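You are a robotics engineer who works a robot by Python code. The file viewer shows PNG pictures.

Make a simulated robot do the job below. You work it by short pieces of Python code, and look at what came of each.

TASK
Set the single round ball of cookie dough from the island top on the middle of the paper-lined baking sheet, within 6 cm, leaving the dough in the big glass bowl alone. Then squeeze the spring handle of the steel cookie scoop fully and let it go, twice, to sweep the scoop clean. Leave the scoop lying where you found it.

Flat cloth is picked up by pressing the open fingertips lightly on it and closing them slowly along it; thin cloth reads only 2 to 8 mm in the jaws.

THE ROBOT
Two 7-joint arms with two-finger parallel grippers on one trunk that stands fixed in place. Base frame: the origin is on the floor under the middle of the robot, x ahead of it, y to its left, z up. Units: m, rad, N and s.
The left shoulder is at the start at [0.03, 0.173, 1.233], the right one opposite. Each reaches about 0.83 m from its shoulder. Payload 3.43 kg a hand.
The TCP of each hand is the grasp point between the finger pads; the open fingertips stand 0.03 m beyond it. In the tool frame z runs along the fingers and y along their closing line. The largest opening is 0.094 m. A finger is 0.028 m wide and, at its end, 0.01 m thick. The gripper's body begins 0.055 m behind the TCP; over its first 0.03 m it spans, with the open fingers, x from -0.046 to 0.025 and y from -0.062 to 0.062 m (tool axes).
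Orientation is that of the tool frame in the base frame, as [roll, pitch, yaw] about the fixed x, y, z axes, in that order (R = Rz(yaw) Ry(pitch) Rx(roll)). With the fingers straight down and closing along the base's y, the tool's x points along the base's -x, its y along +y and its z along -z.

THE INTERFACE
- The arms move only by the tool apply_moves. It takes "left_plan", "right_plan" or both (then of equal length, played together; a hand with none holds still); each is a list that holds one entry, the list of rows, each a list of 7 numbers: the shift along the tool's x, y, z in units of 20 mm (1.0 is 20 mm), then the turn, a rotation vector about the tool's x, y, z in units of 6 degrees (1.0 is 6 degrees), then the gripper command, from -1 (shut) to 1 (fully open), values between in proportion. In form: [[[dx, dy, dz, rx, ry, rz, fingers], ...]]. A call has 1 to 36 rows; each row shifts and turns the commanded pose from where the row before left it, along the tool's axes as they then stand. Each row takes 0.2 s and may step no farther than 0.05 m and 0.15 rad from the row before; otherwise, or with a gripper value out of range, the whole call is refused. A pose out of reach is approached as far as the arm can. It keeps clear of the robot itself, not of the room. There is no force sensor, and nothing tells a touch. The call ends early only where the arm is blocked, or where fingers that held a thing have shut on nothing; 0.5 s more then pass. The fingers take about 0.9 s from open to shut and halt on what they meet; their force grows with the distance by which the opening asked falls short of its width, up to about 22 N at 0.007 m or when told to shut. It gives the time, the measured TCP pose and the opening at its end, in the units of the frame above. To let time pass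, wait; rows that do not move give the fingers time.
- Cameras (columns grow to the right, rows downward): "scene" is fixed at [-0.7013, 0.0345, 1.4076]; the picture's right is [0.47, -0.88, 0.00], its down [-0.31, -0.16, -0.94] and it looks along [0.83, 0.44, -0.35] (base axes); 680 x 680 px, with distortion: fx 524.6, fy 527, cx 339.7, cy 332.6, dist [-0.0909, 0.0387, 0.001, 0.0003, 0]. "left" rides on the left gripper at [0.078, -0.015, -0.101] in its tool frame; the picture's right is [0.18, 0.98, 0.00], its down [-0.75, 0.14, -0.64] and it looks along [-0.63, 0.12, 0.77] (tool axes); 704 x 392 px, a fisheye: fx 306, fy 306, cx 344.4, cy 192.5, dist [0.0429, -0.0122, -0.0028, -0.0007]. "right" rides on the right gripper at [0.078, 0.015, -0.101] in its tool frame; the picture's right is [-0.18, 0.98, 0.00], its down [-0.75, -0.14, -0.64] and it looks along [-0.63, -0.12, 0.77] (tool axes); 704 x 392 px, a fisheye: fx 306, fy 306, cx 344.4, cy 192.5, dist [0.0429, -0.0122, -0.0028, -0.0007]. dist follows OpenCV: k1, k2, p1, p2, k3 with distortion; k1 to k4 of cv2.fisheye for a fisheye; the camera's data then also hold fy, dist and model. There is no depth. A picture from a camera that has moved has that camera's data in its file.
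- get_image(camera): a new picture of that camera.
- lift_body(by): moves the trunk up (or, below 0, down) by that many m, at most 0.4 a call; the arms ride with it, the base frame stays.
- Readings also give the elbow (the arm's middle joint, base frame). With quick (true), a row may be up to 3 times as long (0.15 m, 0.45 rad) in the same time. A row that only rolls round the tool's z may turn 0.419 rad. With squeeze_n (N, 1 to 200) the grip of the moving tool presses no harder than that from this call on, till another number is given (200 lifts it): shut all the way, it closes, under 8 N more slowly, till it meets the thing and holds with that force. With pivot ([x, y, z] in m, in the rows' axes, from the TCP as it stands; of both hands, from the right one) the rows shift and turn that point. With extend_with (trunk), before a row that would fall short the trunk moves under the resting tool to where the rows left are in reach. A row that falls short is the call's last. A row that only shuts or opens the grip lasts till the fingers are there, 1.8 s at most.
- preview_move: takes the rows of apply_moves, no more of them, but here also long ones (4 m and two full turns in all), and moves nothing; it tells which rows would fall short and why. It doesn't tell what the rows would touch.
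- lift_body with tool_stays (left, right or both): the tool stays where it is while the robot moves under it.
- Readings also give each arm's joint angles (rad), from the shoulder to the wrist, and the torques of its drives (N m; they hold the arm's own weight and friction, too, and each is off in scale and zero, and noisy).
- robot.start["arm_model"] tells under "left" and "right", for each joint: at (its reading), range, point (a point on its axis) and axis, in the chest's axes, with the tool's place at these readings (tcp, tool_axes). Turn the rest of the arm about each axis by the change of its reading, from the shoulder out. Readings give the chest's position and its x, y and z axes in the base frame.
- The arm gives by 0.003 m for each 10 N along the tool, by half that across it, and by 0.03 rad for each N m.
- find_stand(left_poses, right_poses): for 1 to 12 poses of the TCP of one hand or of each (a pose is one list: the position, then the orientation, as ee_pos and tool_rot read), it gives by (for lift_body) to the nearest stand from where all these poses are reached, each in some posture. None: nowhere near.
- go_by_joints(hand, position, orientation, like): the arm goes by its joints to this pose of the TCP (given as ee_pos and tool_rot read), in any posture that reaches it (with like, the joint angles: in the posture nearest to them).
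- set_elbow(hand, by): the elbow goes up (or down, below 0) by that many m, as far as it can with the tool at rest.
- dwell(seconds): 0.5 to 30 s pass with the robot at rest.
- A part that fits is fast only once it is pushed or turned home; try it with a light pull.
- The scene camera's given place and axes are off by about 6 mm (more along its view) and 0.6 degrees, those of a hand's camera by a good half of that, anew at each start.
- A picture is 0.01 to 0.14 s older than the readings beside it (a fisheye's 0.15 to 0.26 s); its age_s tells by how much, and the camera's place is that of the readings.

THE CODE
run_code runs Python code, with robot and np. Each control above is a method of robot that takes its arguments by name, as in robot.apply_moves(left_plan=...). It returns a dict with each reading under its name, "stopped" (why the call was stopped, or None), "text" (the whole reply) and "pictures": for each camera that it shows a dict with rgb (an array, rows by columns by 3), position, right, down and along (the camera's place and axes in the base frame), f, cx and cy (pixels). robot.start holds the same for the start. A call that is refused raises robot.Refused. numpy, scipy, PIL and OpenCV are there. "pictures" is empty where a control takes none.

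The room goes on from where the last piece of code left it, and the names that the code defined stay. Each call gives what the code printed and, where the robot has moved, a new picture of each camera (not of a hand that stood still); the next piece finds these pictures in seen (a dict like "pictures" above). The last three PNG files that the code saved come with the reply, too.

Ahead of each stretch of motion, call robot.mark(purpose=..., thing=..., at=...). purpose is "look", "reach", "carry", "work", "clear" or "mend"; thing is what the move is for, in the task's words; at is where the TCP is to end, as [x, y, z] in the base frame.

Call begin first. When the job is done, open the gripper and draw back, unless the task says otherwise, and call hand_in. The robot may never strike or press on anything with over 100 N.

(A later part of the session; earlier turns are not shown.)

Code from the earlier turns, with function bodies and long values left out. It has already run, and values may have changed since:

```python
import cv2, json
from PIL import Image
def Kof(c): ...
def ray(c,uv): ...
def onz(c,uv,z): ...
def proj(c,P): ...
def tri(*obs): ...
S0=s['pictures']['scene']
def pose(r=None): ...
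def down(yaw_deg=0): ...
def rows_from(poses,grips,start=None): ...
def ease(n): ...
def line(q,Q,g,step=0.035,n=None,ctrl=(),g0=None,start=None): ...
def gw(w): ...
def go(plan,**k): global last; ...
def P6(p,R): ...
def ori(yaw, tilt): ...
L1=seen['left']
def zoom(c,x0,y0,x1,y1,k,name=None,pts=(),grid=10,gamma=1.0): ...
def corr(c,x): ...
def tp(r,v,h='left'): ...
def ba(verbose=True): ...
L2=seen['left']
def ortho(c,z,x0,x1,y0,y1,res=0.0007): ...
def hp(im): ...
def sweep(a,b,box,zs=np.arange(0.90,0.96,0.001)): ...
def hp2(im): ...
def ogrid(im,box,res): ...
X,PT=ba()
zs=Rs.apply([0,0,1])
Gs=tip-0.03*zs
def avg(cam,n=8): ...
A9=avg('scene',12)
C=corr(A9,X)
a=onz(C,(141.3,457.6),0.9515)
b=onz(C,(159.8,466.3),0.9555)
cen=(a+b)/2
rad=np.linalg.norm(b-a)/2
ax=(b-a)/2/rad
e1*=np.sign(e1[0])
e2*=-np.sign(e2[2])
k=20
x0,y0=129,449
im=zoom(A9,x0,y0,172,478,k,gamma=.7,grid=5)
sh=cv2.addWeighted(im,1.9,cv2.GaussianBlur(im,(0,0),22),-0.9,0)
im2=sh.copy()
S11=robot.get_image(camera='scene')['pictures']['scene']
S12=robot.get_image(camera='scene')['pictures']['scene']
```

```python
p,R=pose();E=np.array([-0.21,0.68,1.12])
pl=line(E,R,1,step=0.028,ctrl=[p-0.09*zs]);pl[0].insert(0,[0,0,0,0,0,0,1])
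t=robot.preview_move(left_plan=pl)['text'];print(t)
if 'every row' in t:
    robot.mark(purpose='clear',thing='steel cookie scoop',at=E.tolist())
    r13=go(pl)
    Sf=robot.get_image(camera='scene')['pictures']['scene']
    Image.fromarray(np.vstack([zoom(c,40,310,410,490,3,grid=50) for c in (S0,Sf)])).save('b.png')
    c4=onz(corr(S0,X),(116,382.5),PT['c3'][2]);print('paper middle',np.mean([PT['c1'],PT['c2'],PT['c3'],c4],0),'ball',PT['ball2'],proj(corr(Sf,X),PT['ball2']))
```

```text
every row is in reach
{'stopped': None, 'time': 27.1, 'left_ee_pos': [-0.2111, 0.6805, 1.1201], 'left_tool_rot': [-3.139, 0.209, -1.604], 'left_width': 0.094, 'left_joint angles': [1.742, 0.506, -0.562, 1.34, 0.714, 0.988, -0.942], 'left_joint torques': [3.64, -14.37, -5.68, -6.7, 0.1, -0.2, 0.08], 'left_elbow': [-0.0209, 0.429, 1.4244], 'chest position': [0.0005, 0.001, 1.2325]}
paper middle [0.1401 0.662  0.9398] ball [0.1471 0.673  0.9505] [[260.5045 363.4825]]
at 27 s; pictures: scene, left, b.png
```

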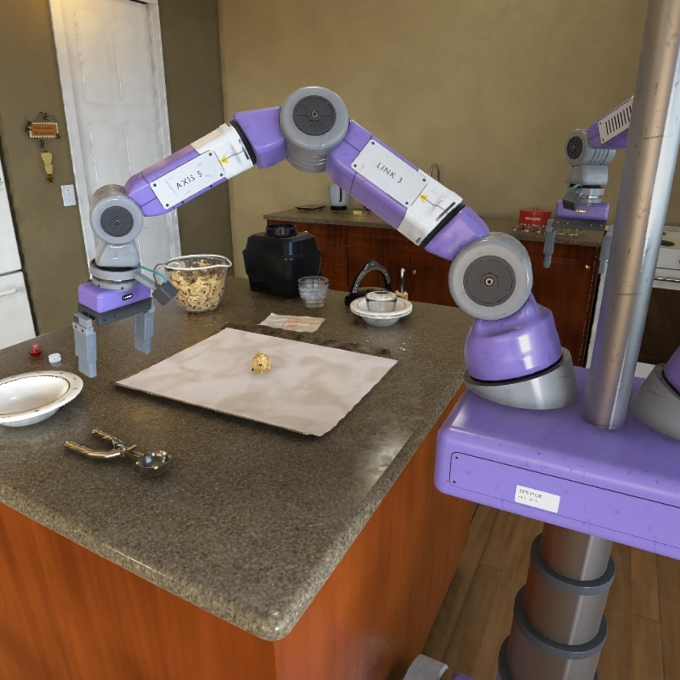

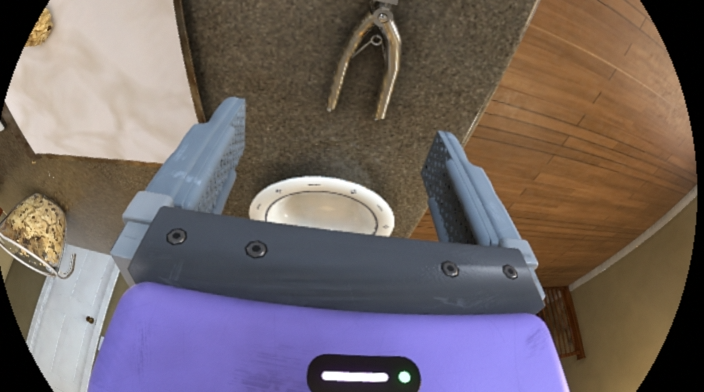

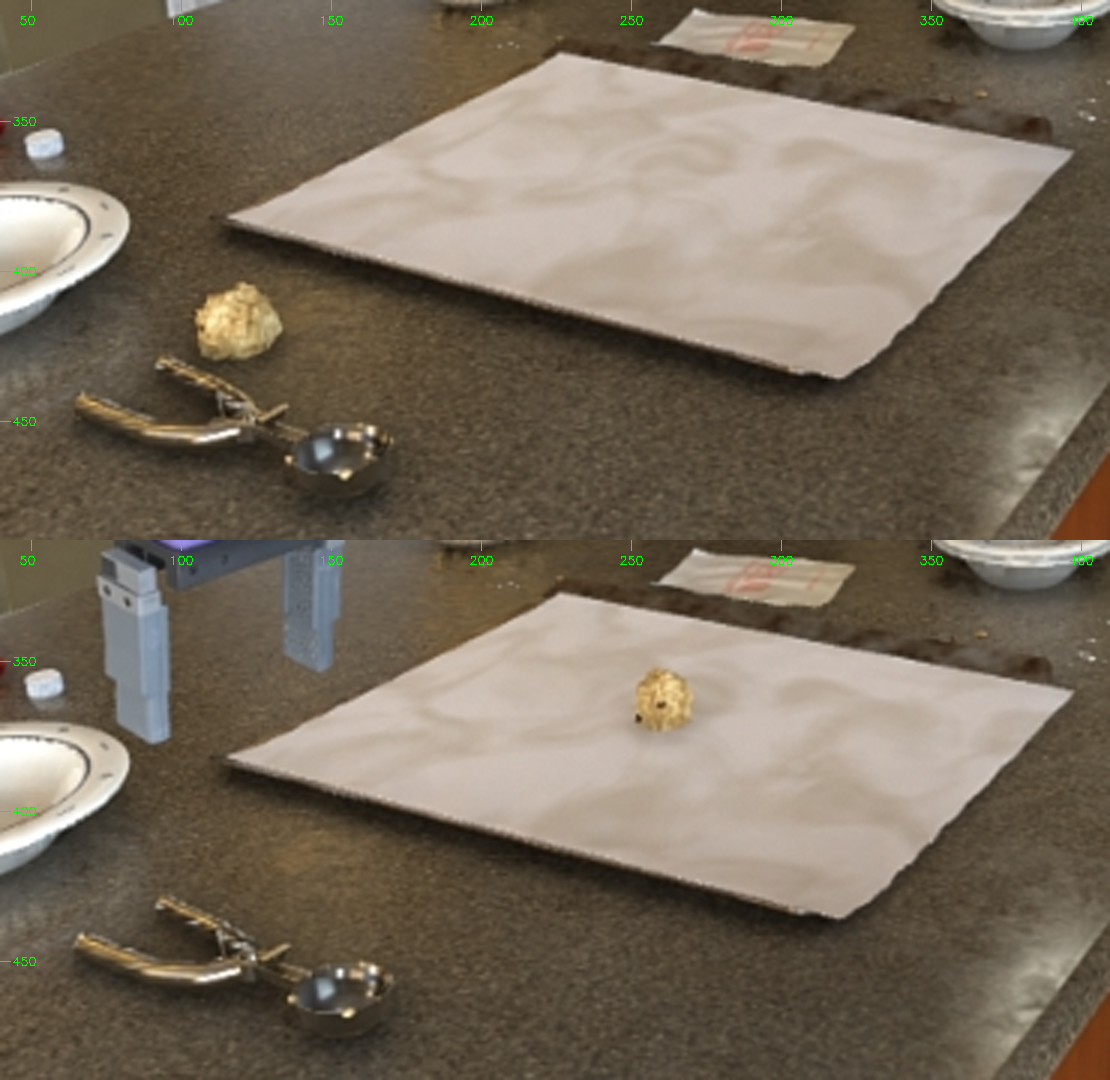

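Request:
hand_in()

```text
Handed in.
```

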